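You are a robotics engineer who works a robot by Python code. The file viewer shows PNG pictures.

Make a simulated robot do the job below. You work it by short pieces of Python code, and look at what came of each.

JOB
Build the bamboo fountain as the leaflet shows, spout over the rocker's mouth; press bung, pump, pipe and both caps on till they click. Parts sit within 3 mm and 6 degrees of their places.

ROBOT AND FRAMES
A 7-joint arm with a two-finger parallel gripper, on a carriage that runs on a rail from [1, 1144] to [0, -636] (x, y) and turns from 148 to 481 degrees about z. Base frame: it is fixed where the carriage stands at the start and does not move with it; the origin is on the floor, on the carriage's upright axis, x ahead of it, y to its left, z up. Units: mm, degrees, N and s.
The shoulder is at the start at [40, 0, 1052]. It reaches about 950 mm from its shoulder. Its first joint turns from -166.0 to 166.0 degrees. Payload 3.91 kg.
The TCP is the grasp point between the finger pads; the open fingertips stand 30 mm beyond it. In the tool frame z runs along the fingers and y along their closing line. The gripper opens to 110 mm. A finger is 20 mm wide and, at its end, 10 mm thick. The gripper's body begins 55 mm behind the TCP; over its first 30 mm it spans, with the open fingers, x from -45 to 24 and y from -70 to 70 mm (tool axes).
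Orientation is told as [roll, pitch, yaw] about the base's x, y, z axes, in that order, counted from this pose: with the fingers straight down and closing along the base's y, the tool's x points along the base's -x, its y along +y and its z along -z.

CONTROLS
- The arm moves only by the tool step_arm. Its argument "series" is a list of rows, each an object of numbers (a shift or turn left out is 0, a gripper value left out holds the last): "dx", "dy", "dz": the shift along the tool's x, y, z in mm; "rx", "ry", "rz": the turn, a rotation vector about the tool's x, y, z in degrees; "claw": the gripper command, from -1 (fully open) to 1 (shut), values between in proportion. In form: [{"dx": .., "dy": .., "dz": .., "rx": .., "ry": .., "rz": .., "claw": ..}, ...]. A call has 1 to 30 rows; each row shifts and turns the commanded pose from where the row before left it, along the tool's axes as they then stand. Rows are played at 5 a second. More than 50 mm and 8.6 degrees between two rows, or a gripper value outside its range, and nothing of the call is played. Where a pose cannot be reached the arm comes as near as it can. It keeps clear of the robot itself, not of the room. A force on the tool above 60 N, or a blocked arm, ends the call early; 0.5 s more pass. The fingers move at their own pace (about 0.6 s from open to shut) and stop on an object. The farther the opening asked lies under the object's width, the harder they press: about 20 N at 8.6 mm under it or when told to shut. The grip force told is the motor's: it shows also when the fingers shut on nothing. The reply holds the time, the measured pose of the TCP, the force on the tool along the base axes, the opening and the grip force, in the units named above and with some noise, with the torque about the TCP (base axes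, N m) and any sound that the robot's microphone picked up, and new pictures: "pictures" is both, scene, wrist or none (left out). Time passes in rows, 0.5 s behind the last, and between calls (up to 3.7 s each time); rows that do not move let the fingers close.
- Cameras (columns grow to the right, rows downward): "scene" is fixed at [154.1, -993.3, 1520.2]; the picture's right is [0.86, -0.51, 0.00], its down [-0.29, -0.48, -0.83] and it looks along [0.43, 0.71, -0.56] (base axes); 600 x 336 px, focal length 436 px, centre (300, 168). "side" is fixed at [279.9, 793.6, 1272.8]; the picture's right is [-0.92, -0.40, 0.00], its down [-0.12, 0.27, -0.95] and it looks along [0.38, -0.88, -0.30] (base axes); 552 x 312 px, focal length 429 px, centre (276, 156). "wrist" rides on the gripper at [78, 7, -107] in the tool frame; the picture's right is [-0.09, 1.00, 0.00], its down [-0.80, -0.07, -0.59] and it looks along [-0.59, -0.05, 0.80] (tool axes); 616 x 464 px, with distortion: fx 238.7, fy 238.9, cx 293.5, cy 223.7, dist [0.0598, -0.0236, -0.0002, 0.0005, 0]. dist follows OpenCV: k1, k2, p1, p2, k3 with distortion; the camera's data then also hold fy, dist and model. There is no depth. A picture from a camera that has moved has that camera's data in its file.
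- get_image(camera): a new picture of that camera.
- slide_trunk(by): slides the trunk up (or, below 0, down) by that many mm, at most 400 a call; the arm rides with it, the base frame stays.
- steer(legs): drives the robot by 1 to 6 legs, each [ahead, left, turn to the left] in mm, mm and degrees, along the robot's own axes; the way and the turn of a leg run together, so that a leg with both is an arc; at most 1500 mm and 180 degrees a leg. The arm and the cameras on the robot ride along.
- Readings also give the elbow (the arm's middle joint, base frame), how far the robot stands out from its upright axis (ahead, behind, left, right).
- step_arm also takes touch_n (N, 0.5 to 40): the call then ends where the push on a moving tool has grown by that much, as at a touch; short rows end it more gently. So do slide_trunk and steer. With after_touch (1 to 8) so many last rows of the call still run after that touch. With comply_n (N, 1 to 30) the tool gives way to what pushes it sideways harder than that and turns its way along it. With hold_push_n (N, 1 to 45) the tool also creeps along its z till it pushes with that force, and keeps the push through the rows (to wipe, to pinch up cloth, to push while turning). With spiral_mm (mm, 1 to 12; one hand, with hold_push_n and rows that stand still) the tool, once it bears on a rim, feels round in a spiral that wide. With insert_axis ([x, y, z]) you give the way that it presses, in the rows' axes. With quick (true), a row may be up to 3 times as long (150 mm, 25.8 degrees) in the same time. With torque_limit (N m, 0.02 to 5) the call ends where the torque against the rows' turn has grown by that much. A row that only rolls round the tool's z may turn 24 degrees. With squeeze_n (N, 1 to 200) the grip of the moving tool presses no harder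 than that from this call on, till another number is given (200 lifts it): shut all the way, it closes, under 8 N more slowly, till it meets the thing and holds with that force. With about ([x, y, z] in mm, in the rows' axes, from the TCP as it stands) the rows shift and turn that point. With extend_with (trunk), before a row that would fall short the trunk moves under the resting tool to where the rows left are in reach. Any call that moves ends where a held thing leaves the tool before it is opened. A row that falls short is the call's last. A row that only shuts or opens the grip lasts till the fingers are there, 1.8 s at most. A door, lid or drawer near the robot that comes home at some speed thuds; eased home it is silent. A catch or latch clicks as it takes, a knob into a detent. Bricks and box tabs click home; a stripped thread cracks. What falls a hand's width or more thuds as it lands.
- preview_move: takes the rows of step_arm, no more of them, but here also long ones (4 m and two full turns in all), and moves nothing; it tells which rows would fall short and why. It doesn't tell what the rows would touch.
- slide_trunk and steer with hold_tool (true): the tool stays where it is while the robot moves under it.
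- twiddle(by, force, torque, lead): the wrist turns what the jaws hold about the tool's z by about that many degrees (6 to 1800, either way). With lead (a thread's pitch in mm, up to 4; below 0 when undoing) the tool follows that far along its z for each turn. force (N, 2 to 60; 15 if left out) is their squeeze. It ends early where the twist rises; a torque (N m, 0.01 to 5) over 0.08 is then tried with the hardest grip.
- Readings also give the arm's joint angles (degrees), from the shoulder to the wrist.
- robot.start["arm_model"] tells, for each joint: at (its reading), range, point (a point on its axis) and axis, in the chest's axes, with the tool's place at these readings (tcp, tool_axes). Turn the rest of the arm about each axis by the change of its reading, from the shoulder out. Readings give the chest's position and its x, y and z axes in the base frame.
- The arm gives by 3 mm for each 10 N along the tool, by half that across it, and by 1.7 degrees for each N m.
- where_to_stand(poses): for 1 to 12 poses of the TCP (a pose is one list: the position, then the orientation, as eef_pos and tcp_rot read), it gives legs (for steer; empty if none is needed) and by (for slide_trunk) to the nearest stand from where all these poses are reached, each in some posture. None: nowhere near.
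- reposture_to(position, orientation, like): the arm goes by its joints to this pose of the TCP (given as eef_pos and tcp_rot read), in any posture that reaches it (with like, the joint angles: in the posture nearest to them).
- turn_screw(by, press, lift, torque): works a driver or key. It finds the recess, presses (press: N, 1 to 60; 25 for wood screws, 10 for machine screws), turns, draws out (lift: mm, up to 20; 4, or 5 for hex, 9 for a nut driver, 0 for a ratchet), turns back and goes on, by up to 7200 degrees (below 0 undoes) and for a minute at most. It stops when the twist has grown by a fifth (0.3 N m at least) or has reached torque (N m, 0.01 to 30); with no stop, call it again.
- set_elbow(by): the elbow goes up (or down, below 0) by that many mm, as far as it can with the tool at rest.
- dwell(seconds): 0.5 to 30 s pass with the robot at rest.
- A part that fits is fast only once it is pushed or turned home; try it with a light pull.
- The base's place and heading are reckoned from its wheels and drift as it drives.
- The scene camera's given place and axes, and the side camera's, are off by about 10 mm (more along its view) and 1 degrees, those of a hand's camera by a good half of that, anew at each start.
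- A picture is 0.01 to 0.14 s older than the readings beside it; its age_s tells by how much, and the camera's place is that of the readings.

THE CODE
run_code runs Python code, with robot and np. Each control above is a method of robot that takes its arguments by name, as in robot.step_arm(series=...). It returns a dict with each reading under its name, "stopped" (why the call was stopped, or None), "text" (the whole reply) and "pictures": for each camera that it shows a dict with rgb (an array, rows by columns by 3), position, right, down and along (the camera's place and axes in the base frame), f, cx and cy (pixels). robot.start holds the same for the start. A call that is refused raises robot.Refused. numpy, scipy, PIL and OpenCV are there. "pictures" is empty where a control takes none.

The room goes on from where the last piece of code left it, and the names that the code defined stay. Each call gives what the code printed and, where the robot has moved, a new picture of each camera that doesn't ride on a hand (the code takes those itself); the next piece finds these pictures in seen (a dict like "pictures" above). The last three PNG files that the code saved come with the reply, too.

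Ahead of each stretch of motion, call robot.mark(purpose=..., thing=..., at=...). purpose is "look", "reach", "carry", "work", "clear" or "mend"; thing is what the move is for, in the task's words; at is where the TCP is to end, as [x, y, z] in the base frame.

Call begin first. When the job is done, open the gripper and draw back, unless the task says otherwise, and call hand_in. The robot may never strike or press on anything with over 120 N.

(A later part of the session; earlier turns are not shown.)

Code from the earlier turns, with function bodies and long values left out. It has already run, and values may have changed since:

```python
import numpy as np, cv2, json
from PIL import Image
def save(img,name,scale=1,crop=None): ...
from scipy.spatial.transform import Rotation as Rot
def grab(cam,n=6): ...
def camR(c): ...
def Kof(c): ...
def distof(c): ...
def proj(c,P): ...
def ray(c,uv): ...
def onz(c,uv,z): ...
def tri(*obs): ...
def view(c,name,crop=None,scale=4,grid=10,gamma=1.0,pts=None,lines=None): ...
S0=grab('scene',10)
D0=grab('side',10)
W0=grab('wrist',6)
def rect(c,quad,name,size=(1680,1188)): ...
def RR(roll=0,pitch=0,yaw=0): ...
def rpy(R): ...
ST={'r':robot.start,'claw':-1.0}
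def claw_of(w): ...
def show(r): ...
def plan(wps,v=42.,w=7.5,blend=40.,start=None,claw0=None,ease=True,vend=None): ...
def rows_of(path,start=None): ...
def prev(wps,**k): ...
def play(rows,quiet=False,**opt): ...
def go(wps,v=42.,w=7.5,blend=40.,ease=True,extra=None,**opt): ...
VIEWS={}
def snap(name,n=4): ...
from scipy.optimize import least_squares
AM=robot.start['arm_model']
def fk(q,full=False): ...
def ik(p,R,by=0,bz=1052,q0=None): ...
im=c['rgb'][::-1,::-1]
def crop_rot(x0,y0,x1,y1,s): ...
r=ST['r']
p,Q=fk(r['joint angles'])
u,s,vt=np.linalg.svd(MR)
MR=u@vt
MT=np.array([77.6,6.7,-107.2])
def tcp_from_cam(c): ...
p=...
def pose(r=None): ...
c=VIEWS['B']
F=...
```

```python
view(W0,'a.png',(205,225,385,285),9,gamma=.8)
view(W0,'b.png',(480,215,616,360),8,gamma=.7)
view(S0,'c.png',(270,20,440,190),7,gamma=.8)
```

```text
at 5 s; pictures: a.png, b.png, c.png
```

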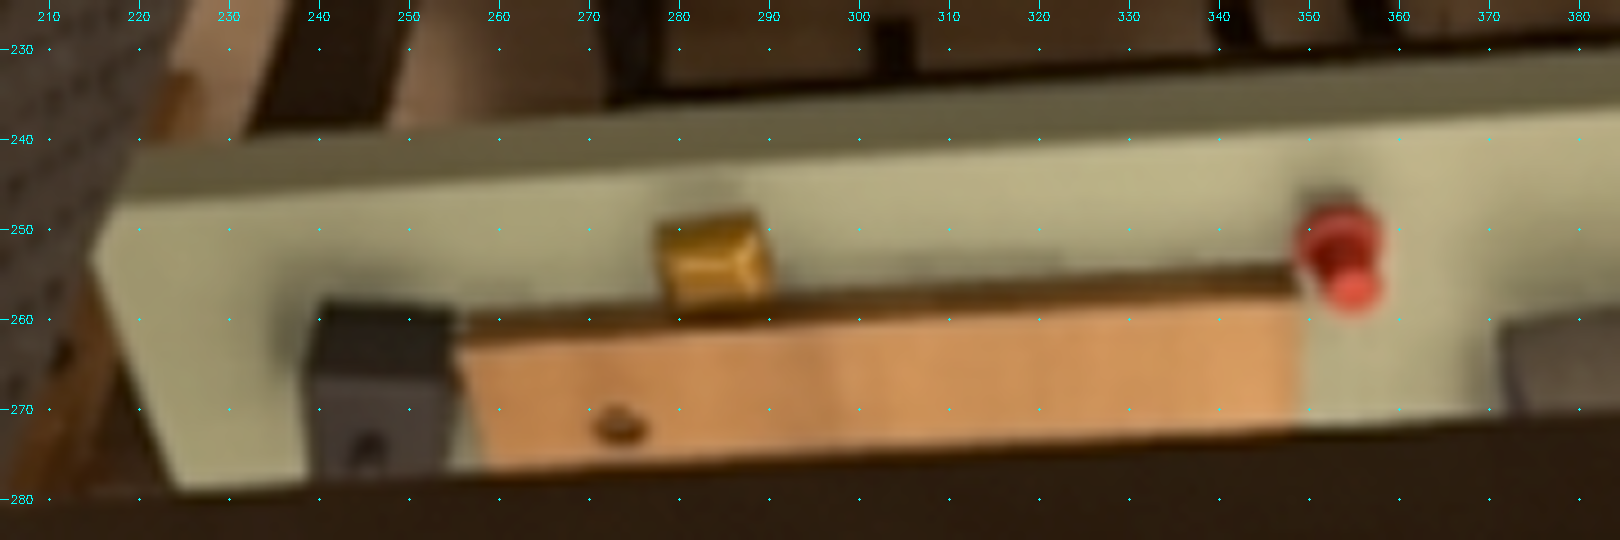

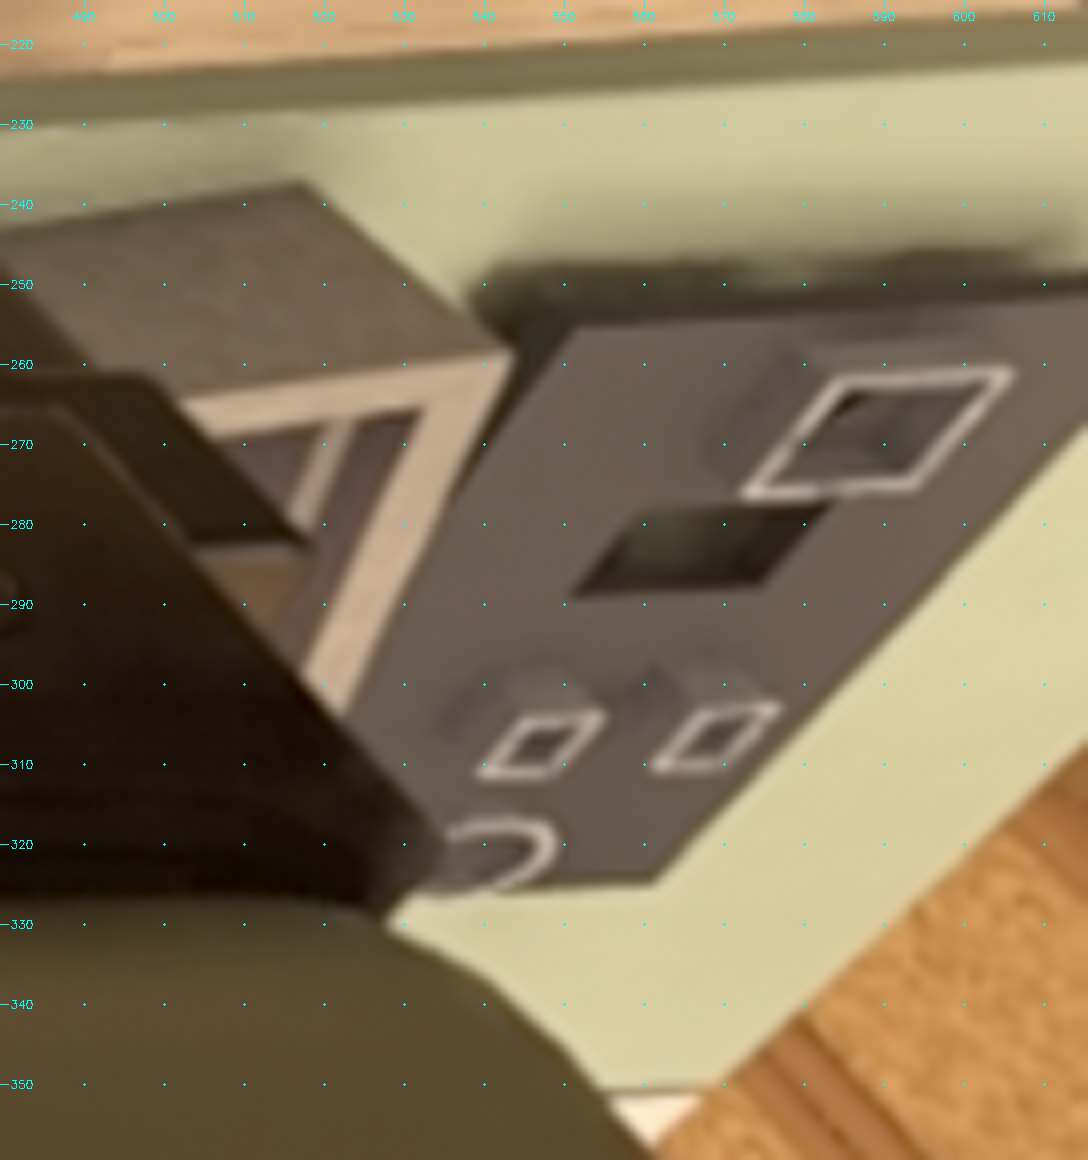

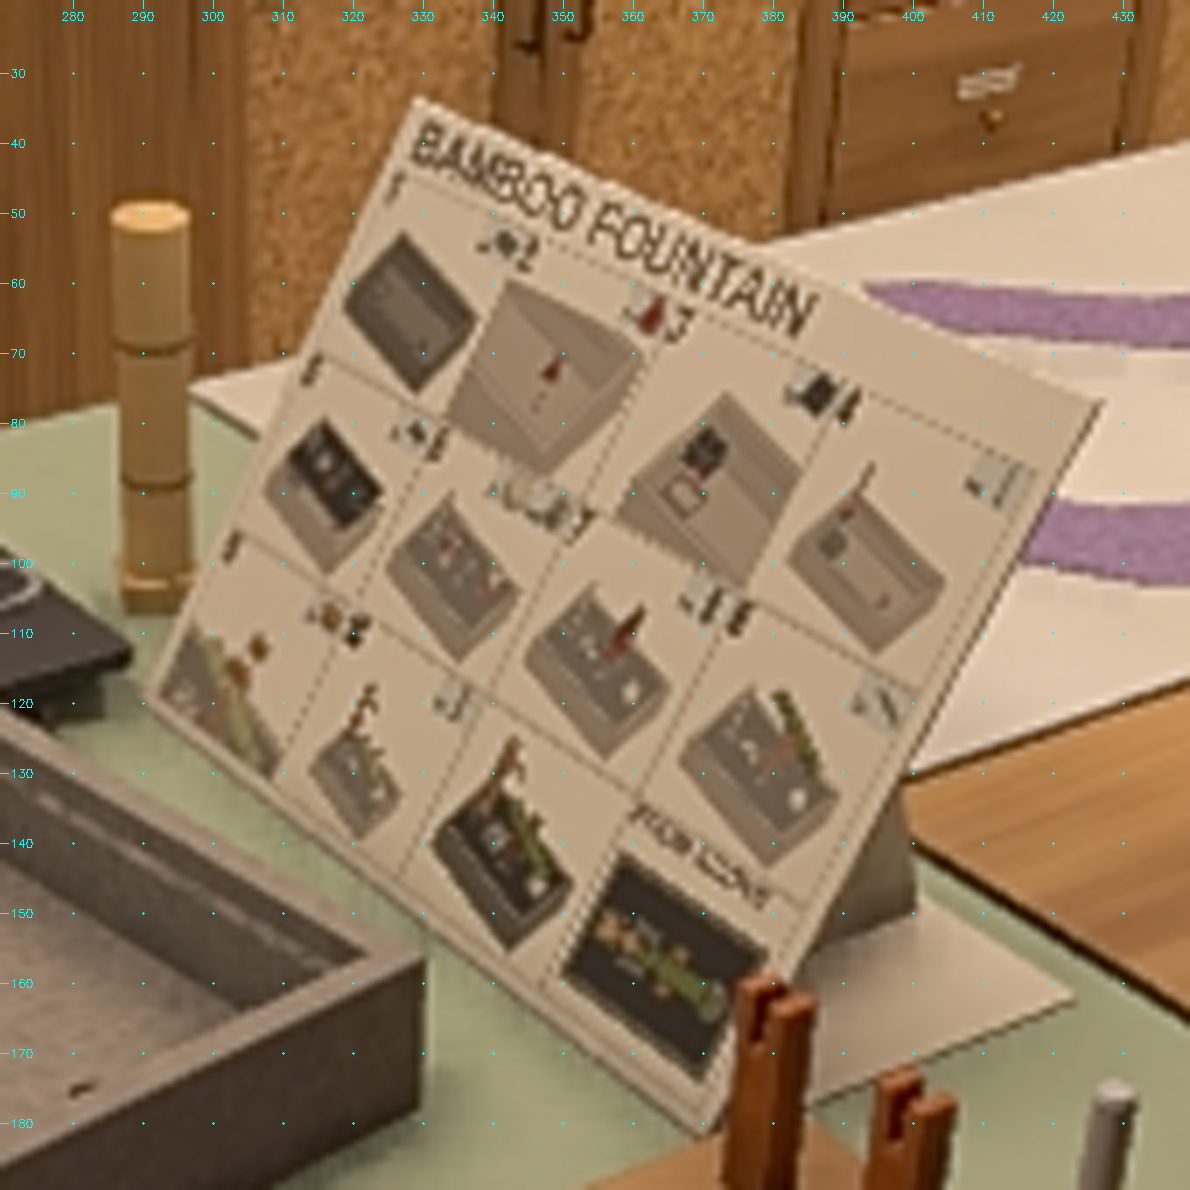

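```python
FIX={'S':S0,'D':D0}
OBS={
'bas_t_mm':{'S':(269.5,186),'D':(361,168),'A':(406.3,98.5)},
'bas_b_mm':{'S':(270.7,208.5),'A':(386.5,89.7),'W0':(371.3,260.6)},
'bas_t_pm':{'S':(330.3,156.3),'D':(288.3,161),'A':(402.5,242.5),'B':(151.5,11.7)},
'bas_t_pp':{'S':(257.7,114),'D':(250.7,208.5)},
'bas_t_mp':{'S':(201.7,136),'D':(350,220),'W0':(543.8,258.8)},
'bas_b_mp':{'S':(204.3,156.3),'D':(348,252),'W0':(517.2,237)},
'bung':{'S':(264,217),'D':(379.5,180.7),'A':(355,54.5),'W0':(354.7,256.6)},
'pipe':{'S':(429,175),'D':(301.5,113)},
'pump':{'S':(343,282),'D':(386,148.8),'A':(127.5,109.7)},
'stone':{'S':(317,209.7),'D':(346.5,163.5),'A':(308,160)},
'post1':{'S':(380.5,161),'D':(283.3,138)},
'post2':{'S':(400.5,174.5),'D':(292.2,133)},
'spout':{'S':(291,50.5),'D':(126,152)},
'lid_mp':{'S':(187.7,114.7),'D':(285.5,302)},
'lid_pp':{'S':(265,94),'D':(134,260),'W0':(561.5,325)},
'lid_pm':{'S':(288.5,112),'D':(190.5,222),'A':(597.5,247),'B':(502.7,22.7)},
'lid_mm':{'D':(320.5,251.3),'W0':(551.5,255.3)},
'ring':{'S':(267.6,103),'D':(177.8,239.7)},
'sq':{'S':(206,117.3),'D':(285.7,262.3),'W0':(589,268.7)},
'sock1':{'S':(241.5,103),'D':(208.7,249.7),'W0':(569,306.7)},
'sock2':{'S':(247.8,109),'D':(223.7,237.2),'W0':(547.2,307.6)},
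'leafTL':{'S':(329,33.3),'D':(124.8,104.3)},
'leafTR':{'S':(427,77),'D':(227,81.5)},
'leafBR':{'S':(370,182),'D':(273.5,173),'A':(342.7,251.3),'B':(134.8,46.8)},
'leafBL':{'S':(290,119.5),'A':(580,238),'B':(491,6.8)},
'leaf_cap':{'S':(306.7,112.2),'D':(196.7,198.7),'A':(558,269.5),'B':(430.7,66.5)},
'leaf_bung':{'S':(348.7,72.5),'D':(187.3,122.7),'B':(350.5,210.3)},
'leaf_pump':{'S':(370,84),'D':(210,115.5),'B':(280.7,214)},
'leaf_st7':{'S':(359.5,118.3),'D':(231.7,147.5),'B':(257.3,147.5)},
'hole':{'D':(317.6,196.3),'A':(448.6,152.2)},
'brd_mp':{'S':(272.3,222.5),'D':(375,184.5),'A':(343.5,70.5),'W0':(348.8,257.3)},
'brd_mm':{'D':(389.5,160.5),'A':(153.8,89),'W0':(255,263.3)},
'brd_pm':{'S':(449,227.5),'A':(224,273.3)},
'brd_hole':{'S':(331.5,267.6),'D':(375.6,162.2),'A':(196,117.6),'W0':(273.3,271.9)},
'gr_mp':{'S':(319.3,224.7),'A':(276.8,146)},
'gr_mm':{'S':(327.3,240),'A':(239.5,139.3)},
'gr_pm':{'S':(355.3,233.3),'A':(238,184.5)},
'gr_pp':{'S':(346.7,219.5),'A':(271.7,189.7)},
}
ZG=[['bas_t_mm','bas_t_pm','bas_t_pp','bas_t_mp'],['bas_b_mm','bas_b_mp'],['lid_mp','lid_pp','lid_pm','lid_mm'],['brd_mp','brd_mm','brd_pm','brd_hole'],['gr_mp','gr_mm','gr_pm','gr_pp'],['sock1','sock2'],['post1','post2']]
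FOBS=[((1,-55.1),(221,195)),((-1,-55.1),(228,218)),((1,55.1),(392.5,181.7)),((-1,55.1),(388.3,207))]
FLINE=[((-1,-55.1),(204.5,280)),((1,55.1),(456,266)),((-1,55.1),(424.5,267))]
CAL={'w':np.zeros(6),'S':np.zeros(6),'D':np.zeros(6)}
def mk(c,Rm,pos):
    d=dict(c);d['right'],d['down'],d['along']=Rm;d['position']=pos;return d
def wcam(c,x=None,tcp=None,R=None):
    x=CAL['w'] if x is None else x; R=c['R'] if R is None else R; tcp=c['tcp'] if tcp is None else tcp
    return mk(c,Rot.from_rotvec(np.radians(x[3:])).as_matrix()@MR@R.T,tcp+R@(MT+x[:3]))
def fcam(k,x=None,c=None):
    x=CAL[k] if x is None else x; b=FIX[k]
    return mk(b if c is None else c,Rot.from_rotvec(np.radians(x[3:])).as_matrix()@camR(b),np.array(b['position'])+x[:3])
def toolcam(x=None): return wcam(W0,x,np.zeros(3),np.eye(3))
def bundle(verbose=True):
    names=list(OBS)
    cam0={**{k:fcam(k) for k in FIX},**{k:wcam(v) for k,v in VIEWS.items()}}
    P0=np.array([tri(*[(cam0[v],uv) for v,uv in OBS[n].items()])[0] for n in names])
    used=sorted({v for n in names for v in OBS[n]})
    idx={v:[i for i,n in enumerate(names) if v in OBS[n]] for v in used}
    UV={v:np.array([OBS[names[i]][v] for i in idx[v]]) for v in used}
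    def f(x,det=False):
        P=x[20:].reshape(-1,3);res=[];dd={}
        for v in used:
            c=fcam(v,x[6:12] if v=='S' else x[12:18]) if v in FIX else wcam(VIEWS[v],x[:6])
            e=proj(c,P[idx[v]])-UV[v];res.append(e.ravel()/.4);dd[v]={names[i]:e[j] for j,i in enumerate(idx[v])}
        tc=toolcam(x[:6]);hw,zt=x[18],x[19]
        e=proj(tc,[(s*hw,y,zt) for (s,y),_ in FOBS])-np.array([uv for _,uv in FOBS]);res.append(e.ravel()/.4);dd['F']=e
        for (s,y),uv in FLINE:
            a,b=proj(tc,[(s*hw,y,zt),(s*hw,y,-35)]);t=(b-a)/np.linalg.norm(b-a);q=np.array(uv)-a;res.append([(t[0]*q[1]-t[1]*q[0])/1.0])
        for g in ZG:
            z=P[[names.index(n) for n in g],2];res.append((z-z.mean())/.2)
        res+= [x[:3]/6,x[3:6]/.6,x[6:9]/12,x[9:12]/1,x[12:15]/12,x[15:18]/1,[(hw-10)/.7,(zt-30)/1.]]
        return dd if det else np.concatenate([np.ravel(r) for r in res])
    s=least_squares(f,np.r_[CAL['w'],CAL['S'],CAL['D'],10,30,P0.ravel()],loss='soft_l1',f_scale=1.5)
    x=s.x;CAL['w'],CAL['S'],CAL['D']=x[:6],x[6:12],x[12:18]
    sd=np.sqrt(np.diag(np.linalg.inv(s.jac.T@s.jac)))
    PT.update({n:x[20:].reshape(-1,3)[i] for i,n in enumerate(names)})
    print(CAL,x[18:20],'sd',sd[:6],'cost',s.cost,len(s.fun)-len(x));dd=f(x,True);print('F',dd['F'].ravel())
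    if verbose:
        for n in names: print(n,PT[n],{v:dd[v][n].round(1).tolist() for v in OBS[n]})
PT={}
bundle()
```

```text
{'w': array([ 4.59, -7.57, -3.37, -0.6 ,  0.  ,  0.2 ]), 'S': array([-11.91, -17.64,  10.3 ,   0.22,   0.2 ,  -1.05]), 'D': array([ 0.63,  0.8 ,  5.41, -0.15,  0.36,  0.63])} [ 9.32 28.01] sd [0.29 0.24 0.81 0.1  0.06 0.07] cost 39.840605103571065 129
F [ 0.11 -0.03  0.19  0.29 -0.02 -0.04 -0.27 -0.16]
bas_t_mm [ 501.81 -259.98  921.49] {'S': [-0.1, 0.0], 'D': [0.8, -0.0], 'A': [0.0, 0.2]}
bas_b_mm [ 501.94 -259.09  852.58] {'S': [0.1, 0.0], 'A': [0.1, -0.1], 'W0': [-0.2, 0.2]}
bas_t_pm [ 698.41 -228.25  921.5 ] {'S': [0.2, -0.6], 'D': [-1.2, 0.4], 'A': [0.2, -0.3], 'B': [-0.3, 0.0]}
bas_t_pp [646.32  88.87 921.51] {'S': [-0.0, 0.1], 'D': [-0.0, 0.0]}
bas_t_mp [451.32  56.06 921.52] {'S': [-0.6, -0.2], 'D': [-0.3, -0.0], 'W0': [-0.2, -0.2]}
bas_b_mp [450.92  55.12 852.59] {'S': [0.2, 0.3], 'D': [-0.0, -0.1], 'W0': [0.1, -0.1]}
bung [ 461.28 -306.17  877.09] {'S': [0.3, 0.3], 'D': [0.1, 0.0], 'A': [-0.0, -0.1], 'W0': [0.3, 0.3]}
pipe [ 761.2  -501.18  997.81] {'S': [0.1, -0.2], 'D': [0.3, 0.4]}
pump [ 491.82 -569.47  893.59] {'S': [-0.2, 0.1], 'D': [0.3, -0.1], 'A': [0.0, 0.2]}
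stone [ 568.29 -363.39  892.74] {'S': [-0.1, -0.3], 'D': [0.1, 0.3], 'A': [-0.1, 0.0]}
post1 [ 761.11 -349.81  950.29] {'S': [0.1, -0.2], 'D': [0.2, 0.1]}
post2 [ 761.49 -419.82  950.3 ] {'S': [-0.0, 0.1], 'D': [-0.1, -0.0]}
spout [ 840.83  211.82 1048.34] {'S': [0.0, -0.0], 'D': [0.0, 0.0]}
lid_mp [486.34 287.1  880.55] {'S': [0.2, -0.3], 'D': [0.1, 0.1]}
lid_pp [772.44 289.38 880.6 ] {'S': [-0.1, 0.1], 'D': [-0.0, 0.3], 'W0': [-0.3, 0.1]}
lid_pm [772.55 120.54 880.56] {'S': [0.0, -0.0], 'D': [-0.4, -0.4], 'A': [-0.0, 0.1], 'B': [-0.0, -0.3]}
lid_mm [486.39 121.5  880.51] {'D': [0.0, -0.3], 'W0': [0.1, 0.0]}
ring [740.3  206.23 887.47] {'S': [0.0, -0.0], 'D': [0.0, 0.0]}
sq [520.37 206.18 895.03] {'S': [0.1, 0.1], 'D': [-0.0, -0.1], 'W0': [0.1, -0.1]}
sock1 [655.51 231.66 899.25] {'S': [-0.1, 0.0], 'D': [-0.0, 0.2], 'W0': [-0.2, 0.0]}
sock2 [655.38 180.09 899.18] {'S': [0.3, -0.2], 'D': [0.2, -0.0], 'W0': [0.2, 0.1]}
leafTL [ 924.4   115.02 1114.79] {'S': [0.0, -0.0], 'D': [0.0, 0.0]}
leafTR [ 925.44 -306.61 1113.4 ] {'S': [0.0, -0.1], 'D': [0.0, 0.1]}
leafBR [ 773.15 -304.67  854.26] {'S': [-0.2, 0.1], 'D': [-0.1, -0.6], 'A': [-0.3, 0.2], 'B': [0.2, -0.2]}
leafBL [773.72 115.96 853.98] {'S': [-0.2, 0.1], 'A': [0.0, -0.0], 'B': [-0.0, 0.1]}
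leaf_cap [800.08  52.79 901.15] {'S': [-0.2, -0.1], 'D': [0.2, 0.1], 'A': [-0.3, 0.1], 'B': [0.2, 0.1]}
leaf_bung [ 885.75  -45.17 1047.06] {'S': [-0.0, 0.0], 'D': [-0.0, -0.0], 'B': [-0.0, 0.0]}
leaf_pump [ 884.49 -145.58 1045.82] {'S': [0.1, 0.5], 'D': [0.2, 0.1], 'B': [0.2, 0.3]}
leaf_st7 [ 836.   -168.66  964.61] {'S': [0.0, 0.2], 'D': [-0.3, -2.1], 'B': [0.0, -0.2]}
hole [ 587.43 -164.88  862.64] {'D': [0.2, 0.1], 'A': [0.0, 0.1]}
brd_mp [ 475.64 -315.92  862.56] {'S': [-0.1, -0.3], 'D': [-0.4, -0.7], 'A': [-0.3, -0.1], 'W0': [0.5, -0.1]}
brd_mm [ 476.03 -546.33  862.61] {'D': [-0.3, -0.0], 'A': [-0.1, 0.0], 'W0': [0.3, -0.3]}
brd_pm [ 805.07 -546.08  862.59] {'S': [-0.1, -0.1], 'A': [-0.1, 0.1]}
brd_hole [ 511.19 -505.83  862.66] {'S': [0.1, 0.4], 'D': [0.0, 0.3], 'A': [0.1, 0.0], 'W0': [0.1, -0.0]}
gr_mp [ 549.22 -402.95  883.74] {'S': [0.2, 0.4], 'A': [0.2, -0.0]}
gr_mm [ 536.96 -450.6   883.68] {'S': [-0.3, -0.2], 'A': [-0.1, 0.1]}
gr_pm [ 600.01 -466.82  883.72] {'S': [0.0, 0.1], 'A': [0.1, -0.0]}
gr_pp [ 612.29 -419.1   883.69] {'S': [0.1, -0.3], 'A': [-0.1, -0.1]}
at 5 s; pictures: none, as the robot has not moved
```

```python
def snap(name,n=5):
    c=grab('wrist',n); c['tcp'],c['R']=tcp_from_cam(c); c['base']=list(ST['r']['robot x, y, heading']); c['grip']=ST['r']['grip_width']; VIEWS[name]=c; return wcam(c)
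def ortho(c,z,cen,half,name=None,s=10,ang=0,gamma=.8,grid=10,circles=(),polys=(),ret=False):
    """top view on plane z; picture right = local +a (base x turned by ang), picture up = local +b. Labels are local offsets from cen when ang!=0."""
    hx,hy=(half,half) if np.isscalar(half) else half
    n,m=int(2*hx*s),int(2*hy*s); a=(np.arange(n)+.5)/s-hx; b=hy-(np.arange(m)+.5)/s
    A,B=np.meshgrid(a,b); ca,sa=np.cos(np.radians(ang)),np.sin(np.radians(ang))
    P=np.stack([cen[0]+ca*A-sa*B,cen[1]+sa*A+ca*B,np.full_like(A,z)],-1).reshape(-1,3)
    uv=fproj(c,P).reshape(m,n,2).astype(np.float32)
    im=cv2.remap(c['rgb'],uv[...,0],uv[...,1],cv2.INTER_CUBIC)
    im=(255*(im/255.)**gamma).astype(np.uint8).copy()
    T=lambda x,y:(int(round(((x+hx)*s-.5)*16)),int(round(((hy-y)*s-.5)*16)))
    if grid:
        for x in np.arange(-(hx//grid)*grid,hx+.01,grid):
            cv2.putText(im,f'{x:g}',(T(x,0)[0]//16-8,14),0,.42,(0,255,255),1)
            for y in np.arange(-(hy//grid)*grid,hy+.01,grid): cv2.circle(im,T(x,y),20,(0,255,255),-1,cv2.LINE_AA,4)
        for y in np.arange(-(hy//grid)*grid,hy+.01,grid): cv2.putText(im,f'{y:g}',(2,T(0,y)[1]//16+4),0,.42,(0,255,255),1)
    for x,y,r in circles: cv2.circle(im,T(x,y),int(r*s*16),(0,255,0),1,cv2.LINE_AA,4)
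    for L in polys: cv2.polylines(im,[np.array([T(*p) for p in L],np.int32)],True,(0,255,0),1,cv2.LINE_AA,4)
    if name: Image.fromarray(im).save(name)
    if ret: return im
def fproj(c,P):
    X=(np.atleast_2d(P)-np.array(c['position']))@camR(c).T; zz=np.maximum(X[:,2],1e-3); x=X[:,0]/zz;y=X[:,1]/zz
    k1,k2,p1,p2,k3=distof(c);r2=np.minimum(x*x+y*y,3.3);g=1+k1*r2+k2*r2*r2+k3*r2**3
    xd=x*g+2*p1*x*y+p2*(r2+2*x*x);yd=y*g+p1*(r2+2*y*y)+2*p2*x*y
    return np.stack([c['f']*xd+c['cx'],c.get('fy',c['f'])*yd+c['cy']],1)
robot.mark(purpose='reach',thing='bung',at=[461.3,-306.2,895])
r=go([((475,-290,1000),RR(0,-3,0),claw_of(50)),((461.3,-306.2,932),RR(),claw_of(40))],blend=60)
c=snap('bung0');print(c['tcp'],rpy(c['R']))
view(c,'a.png',None,2.5,grid=20,gamma=.8)
ortho(c,877,(461.3,-306.2),30,'b.png',s=14,grid=5)
```

```text
stopped: None | eef_pos=[462.5, -306.0, 930.0] tcp_rot=[-0.1, -0.3, 0.2] contact_force=[0.6, 1.2, -0.5] ft_torque=[0.0, -0.02, 0.01] grip_width=39.9 grip_force=0.1 joint angles=[59.9, 35.7, 31.8, 101.4, -23.7, 49.4, -17.4] robot x, y, heading=[2.0, -0.5, -0.1]
   > joints allow a turn about the tool's z of: [250.0, -180.0]
[ 462.28 -306.64  930.07] [-0.01 -0.2   0.13]
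at 8 s; pictures: scene, side, a.png, b.png
```

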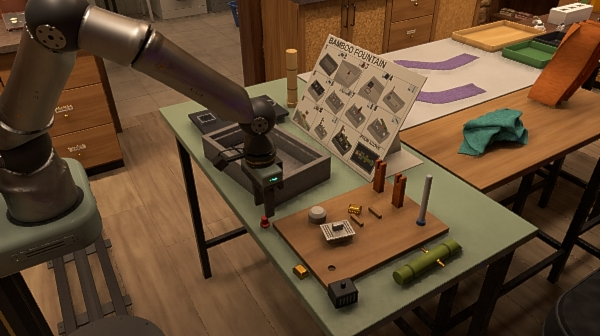

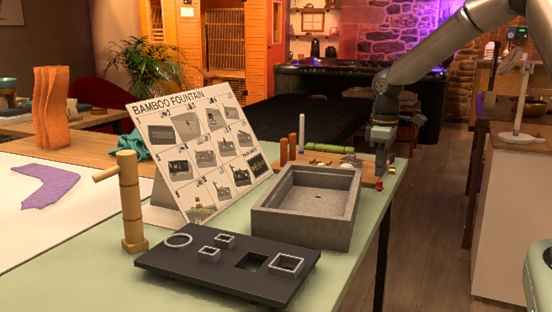

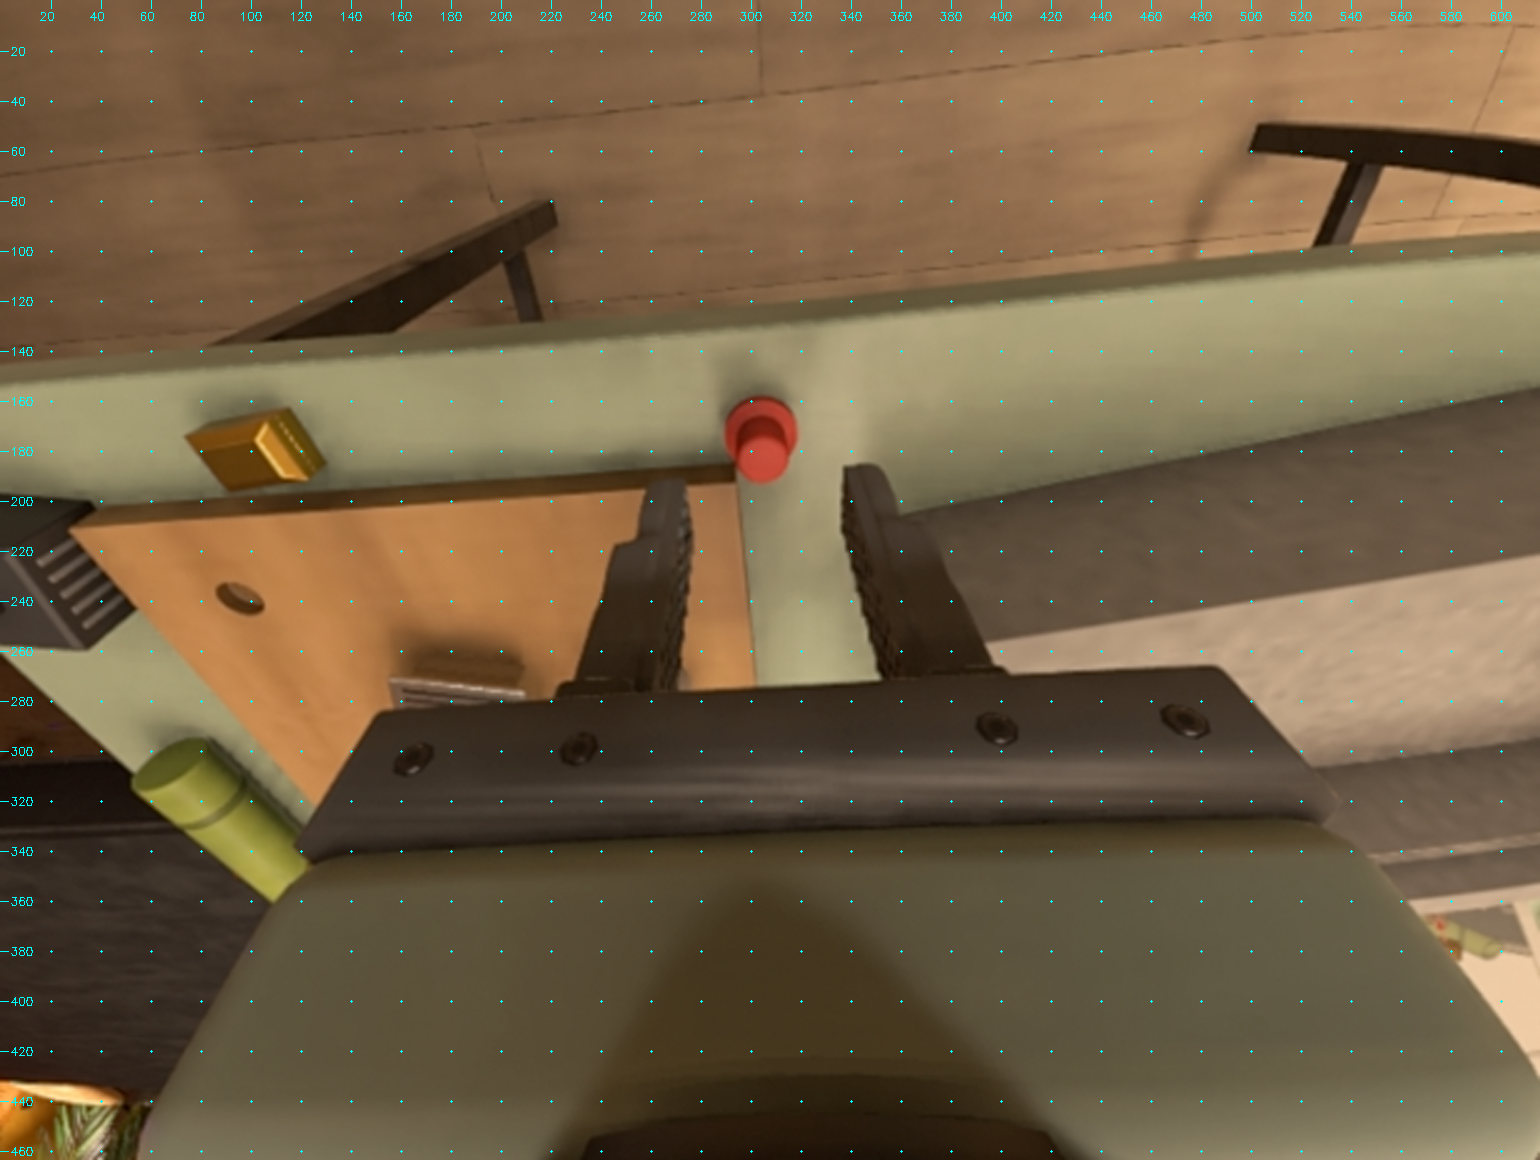

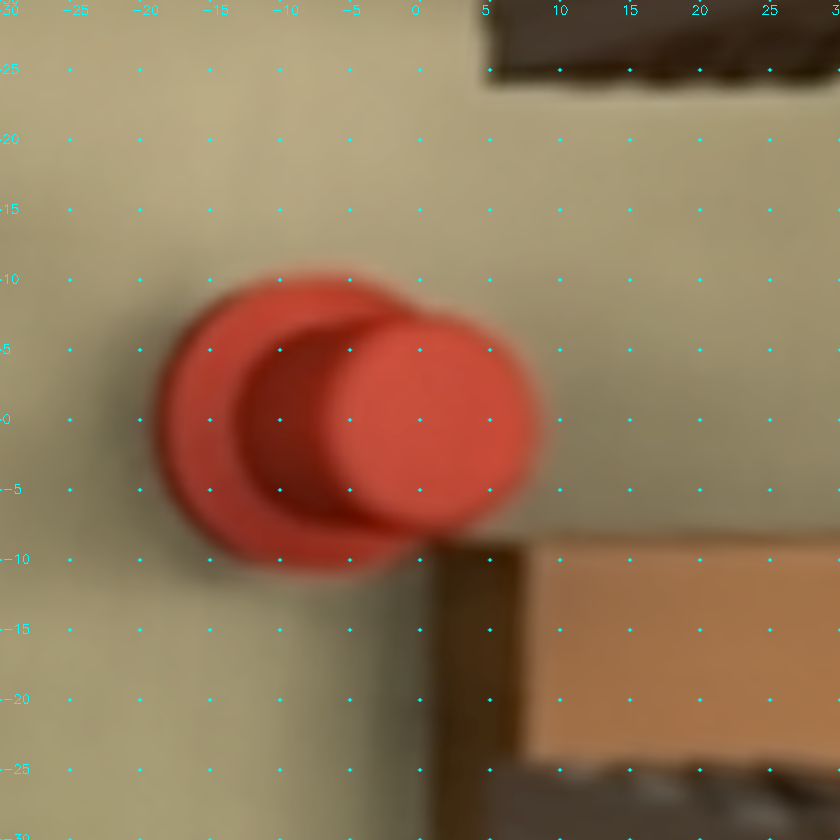

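```python
view(c,'a.png',(245,145,385,225),11,gamma=.8)
view(c,'b.png',(0,150,220,300),7,gamma=.8)
```

```text
at 8 s; pictures: a.png, b.png
```

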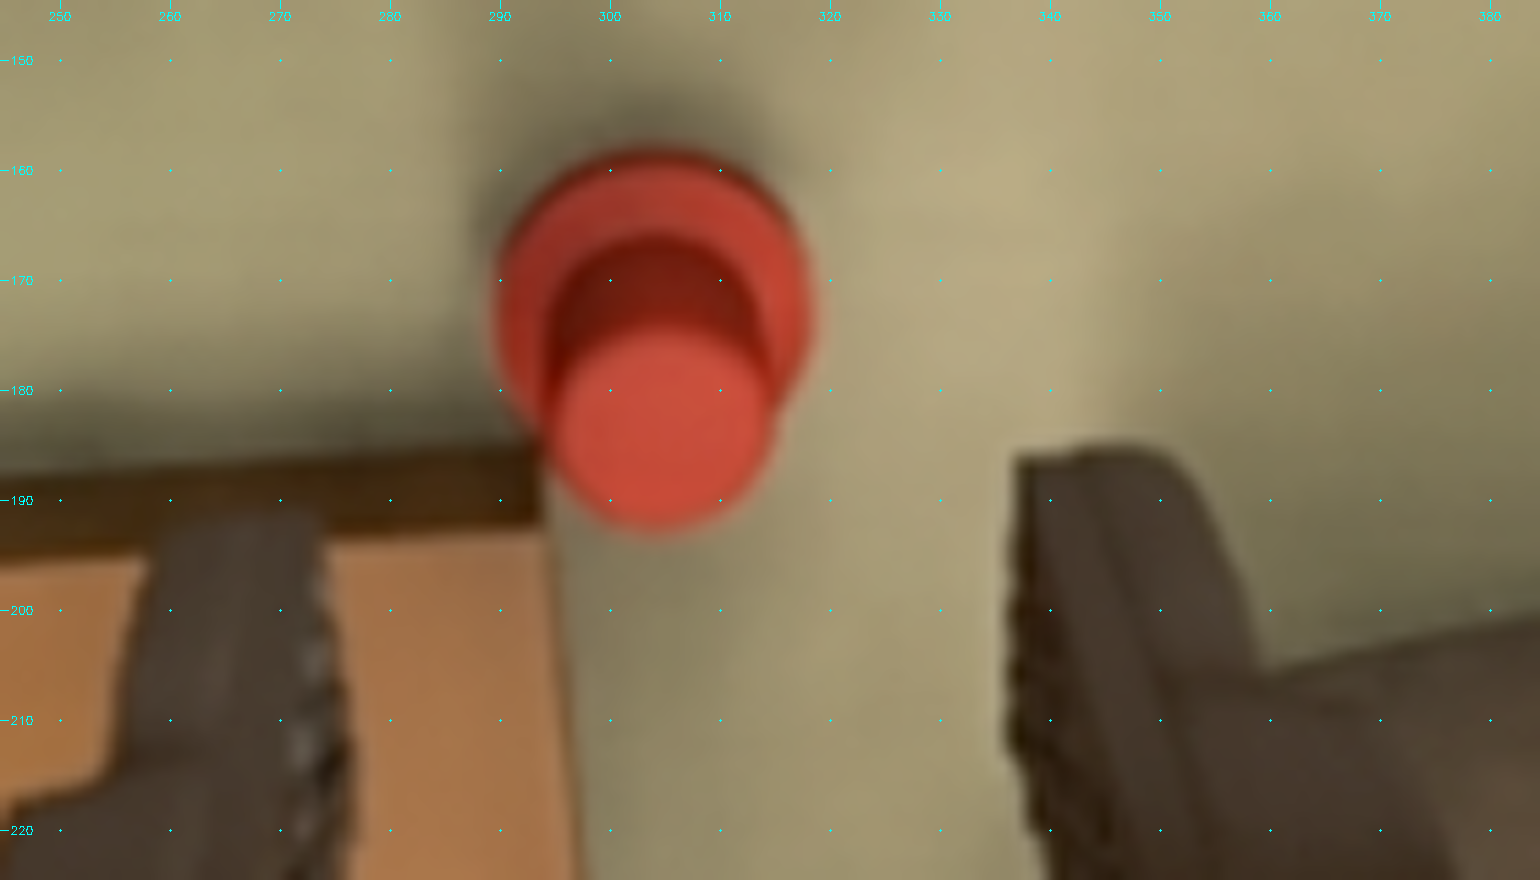

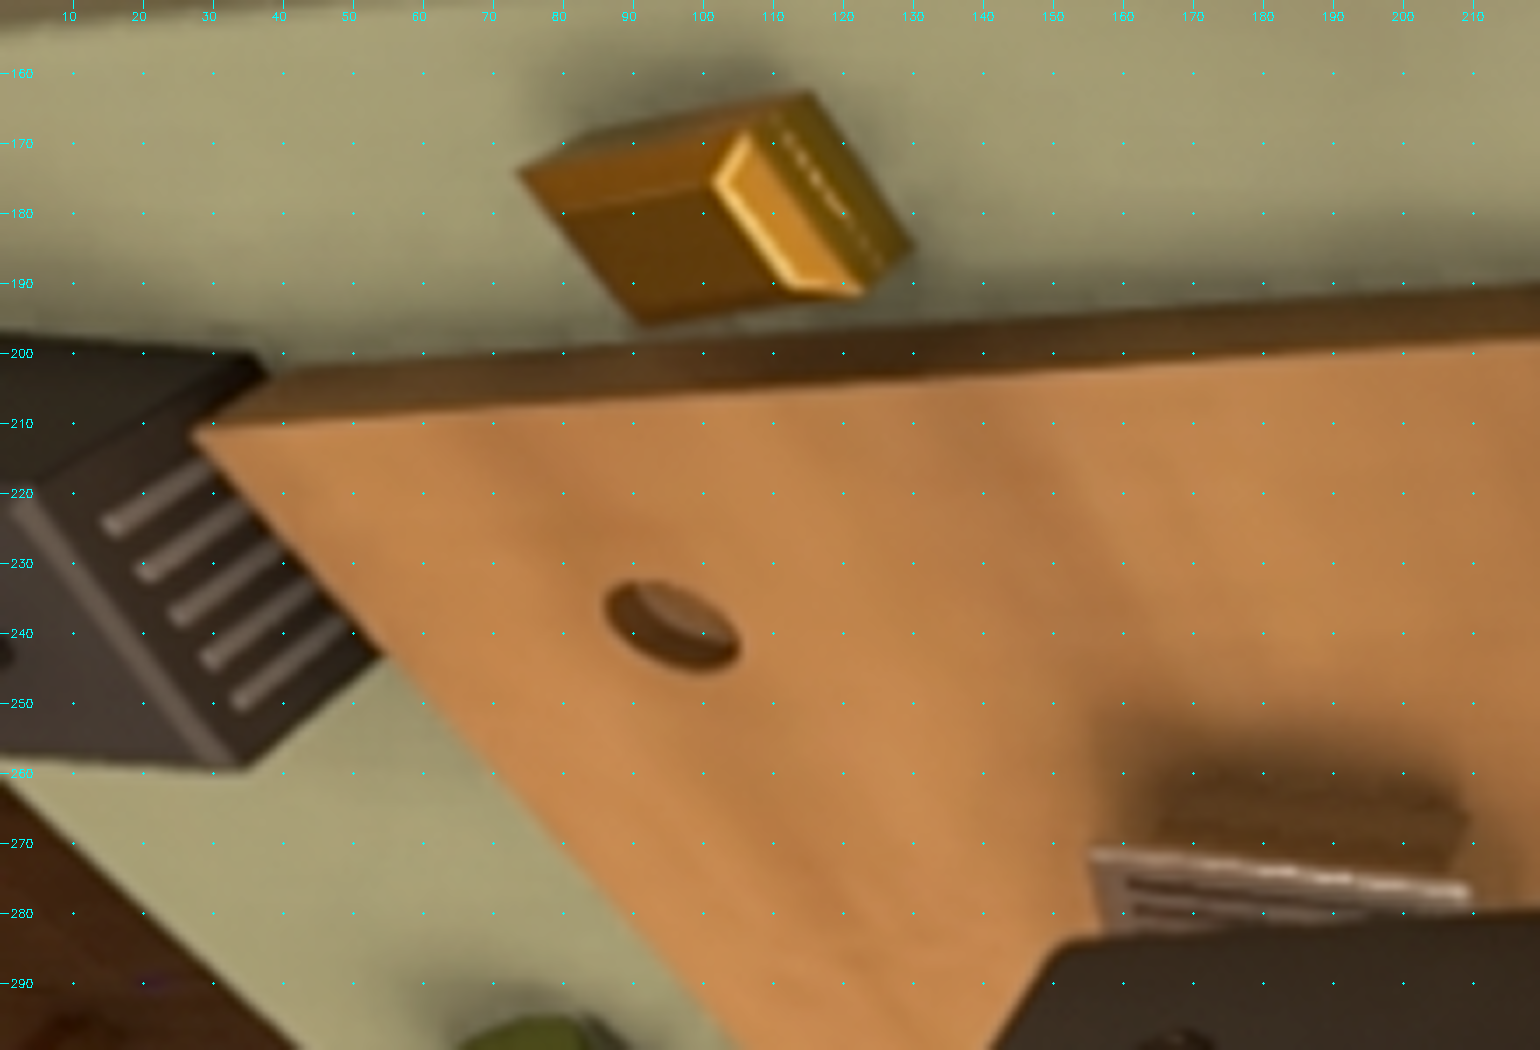

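```python
OBS['bung']['bung0']=(304.5,183.7);OBS['brd_mp']['bung0']=(294,192.7);OBS['brd_mm']['bung0']=(26.6,211.2);OBS['brd_hole']['bung0']=(95.6,239)
OBS['gr_mm']['bung0']=(155,271.6);OBS['gr_mp']['bung0']=(209.7,277)
FOBS+=[((1,20),(336.8,186)),((1,-20),(273.6,190.8))]
bundle(False)
for n in ['bung','brd_mp','brd_mm','brd_hole','hole','bas_b_mm','bas_t_mm','gr_mm','gr_mp','pump']: print(n,PT[n])
c=wcam(VIEWS['bung0'])
def cyl(cen,r,z,n=48): 
    t=np.linspace(0,2*np.pi,n+1);return np.c_[cen[0]+r*np.cos(t),cen[1]+r*np.sin(t),np.full(n+1,z)]
b=PT['bung']
ims=[]
for nm,cc,s in (('a.png',c,14),('b.png',fcam('S'),24),('c.png',fcam('D'),24)):
    L=[proj(cc,cyl(b,8,b[2])),proj(cc,cyl(b,8,b[2]-14)),proj(cc,cyl(b,12,b[2]-14)),proj(cc,cyl(b,12,b[2]-17)),proj(cc,cyl(b,6.5,852.6))]
    u=proj(cc,b-[0,0,12])[0];h=400/s
    view(cc,nm,(u[0]-h,u[1]-h,u[0]+h,u[1]+h),s,lines=L,gamma=.8)
```

```text
{'w': array([ 4.75, -7.52, -2.95, -0.48,  0.02,  0.19]), 'S': array([-11.62, -16.91,   9.82,   0.2 ,   0.17,  -1.05]), 'D': array([ 1.82,  0.47,  6.13, -0.12,  0.34,  0.65])} [ 9.37 28.12] sd [0.23 0.2  0.71 0.06 0.05 0.05] cost 45.06102224945462 145
F [-0.01 -0.15  0.14  0.29  0.11 -0.19 -0.18 -0.17 -0.73  0.12  0.57  0.13]
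bung [ 461.78 -306.49  877.69]
brd_mp [ 476.45 -315.8   862.98]
brd_mm [ 476.66 -545.89  863.  ]
brd_hole [ 511.48 -505.62  863.04]
hole [ 587.89 -165.19  862.88]
bas_b_mm [ 502.43 -259.36  853.07]
bas_t_mm [ 502.16 -260.25  921.8 ]
gr_mm [ 537.43 -450.44  884.3 ]
gr_mp [ 549.57 -402.79  884.34]
pump [ 492.2  -569.15  893.89]
at 8 s; pictures: a.png, b.png, c.png
```

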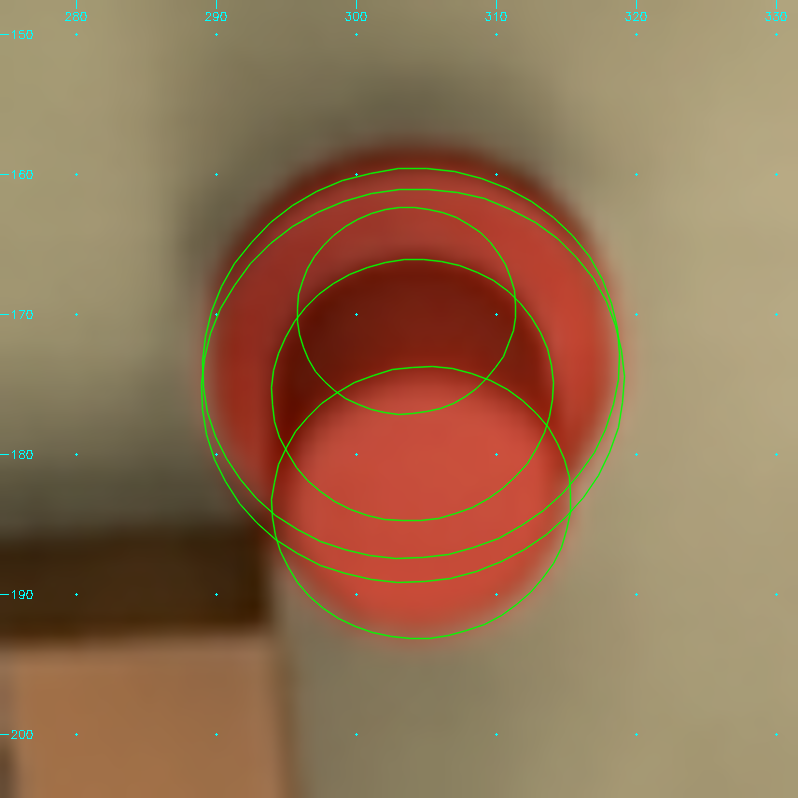

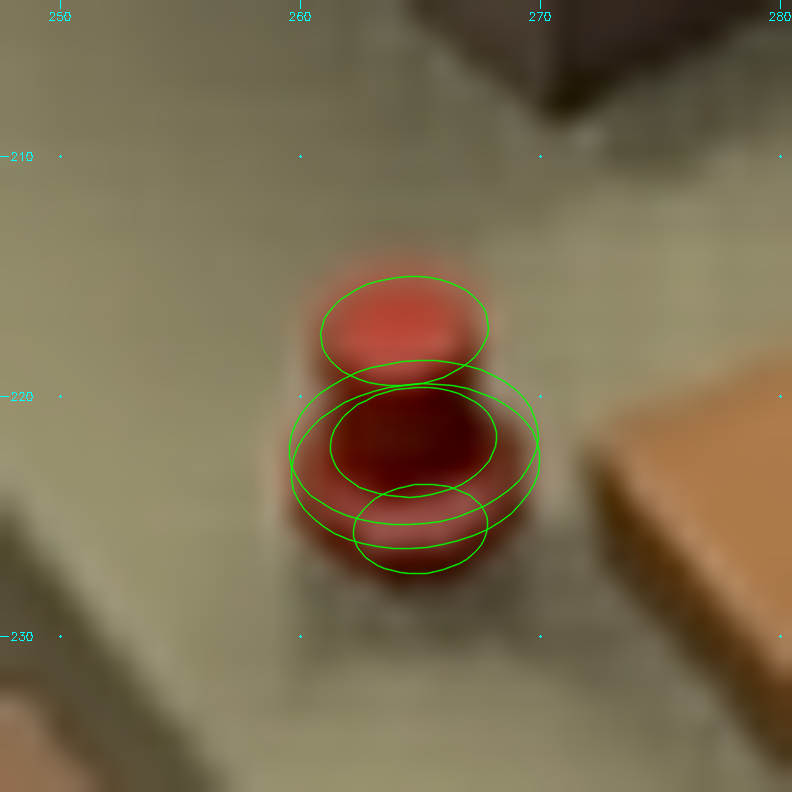

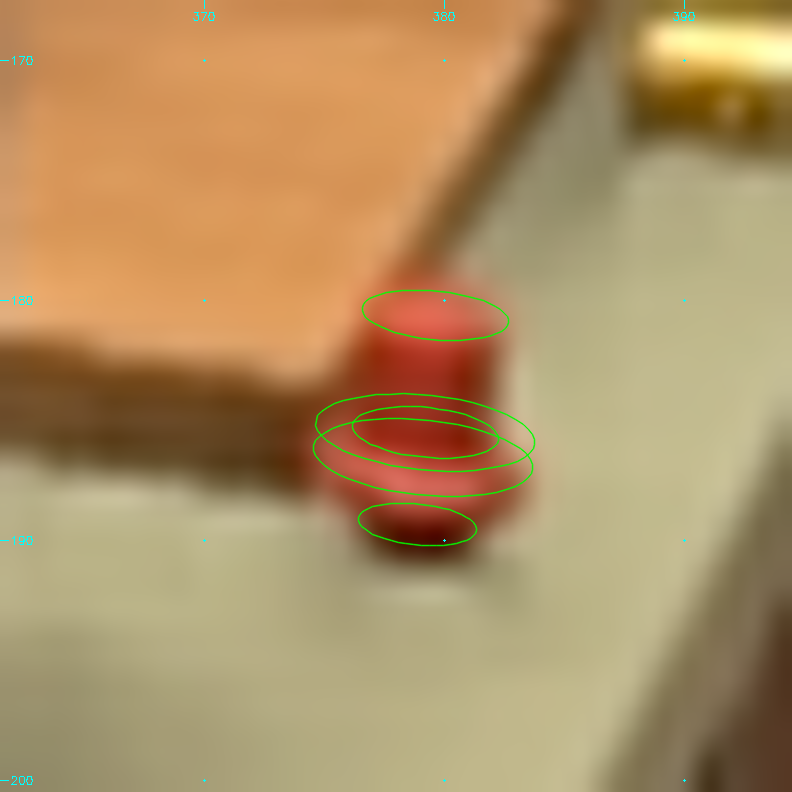

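```python
def where():
    p,R=pose();print('TCP',p,rpy(R));return p,R
r=go([((461.8,-306.5,895),RR(),claw_of(32))],v=20);where()
r=play([dict(claw=1.0)]);where()
c=snap('bung1');view(c,'a.png',(245,145,385,285),7,gamma=.8)
```

```text
stopped: None | eef_pos=[462.7, -305.9, 895.2] tcp_rot=[0.1, -0.1, -0.3] contact_force=[-0.3, 0.6, 0.3] ft_torque=[0.0, 0.0, -0.04] grip_width=32.1 grip_force=0.0 joint angles=[58.0, 38.9, 29.5, 102.1, -25.4, 45.8, -15.6] robot x, y, heading=[2.0, -0.5, -0.1]
   > joints allow a turn about the tool's z of: [250.0, -180.0]
TCP [ 462.26 -306.97  894.68] [ 0.09  0.01 -0.17]
stopped: None | eef_pos=[462.9, -305.9, 895.1] tcp_rot=[0.1, -0.1, -0.3] contact_force=[0.7, -0.1, -0.5] ft_torque=[-0.01, 0.02, 0.0] grip_width=14.8 grip_force=20.0 joint angles=[58.0, 38.9, 29.5, 102.1, -25.4, 45.8, -15.6] robot x, y, heading=[2.0, -0.5, -0.1]
   > mean force: [0.15, -0.05, -0.16]
   > joints allow a turn about the tool's z of: [250.0, -180.0]
TCP [ 462.45 -306.94  894.57] [ 0.09  0.02 -0.16]
at 10 s; pictures: scene, side, a.png
```

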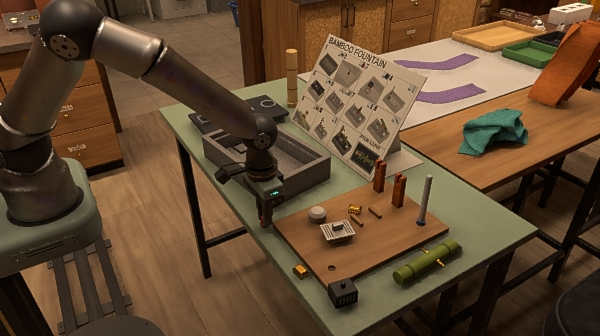

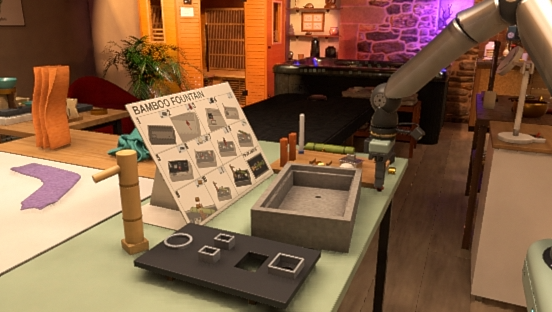

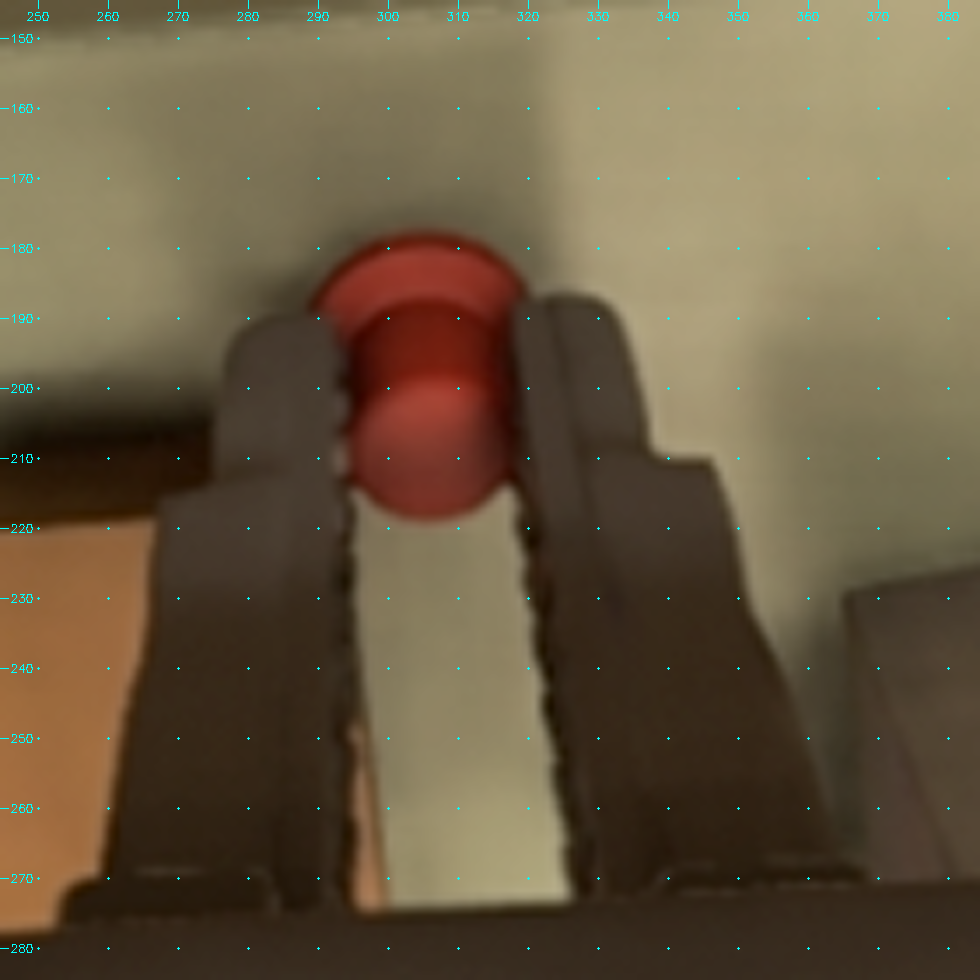

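```python
robot.mark(purpose='carry',thing='bung',at=[587.9,-165.2,898])
r=go([((463,-306,1000),),((588.5,-165.2,1000),RR()),((588.5,-165.2,950),RR())],blend=45);p,R=where()
c=snap('bung2');view(c,'a.png',None,2.5,grid=20,gamma=.8)
ortho(c,863,(587.9,-165.2),25,'b.png',s=16,grid=5,circles=[(0,0,7)])
view(c,'c.png',(265,135,355,235),9,gamma=.8,lines=[proj(c,cyl(p+R@[0.65,0,0],8,p[2]-16.9))])
```

```text
stopped: None | eef_pos=[589.2, -164.5, 950.8] tcp_rot=[-0.1, -0.2, 0.2] contact_force=[0.5, 0.1, 0.0] ft_torque=[-0.01, -0.03, -0.03] grip_width=14.8 grip_force=20.3 joint angles=[38.5, 40.6, 32.5, 89.0, -24.7, 57.4, 0.9] robot x, y, heading=[2.0, -0.5, -0.1]
   > joints allow a turn about the tool's z of: [230.0, -200.0]
TCP [ 589.12 -164.83  950.36] [-0.15 -0.1   0.26]
at 13 s; pictures: scene, side, a.png, b.png, c.png
```

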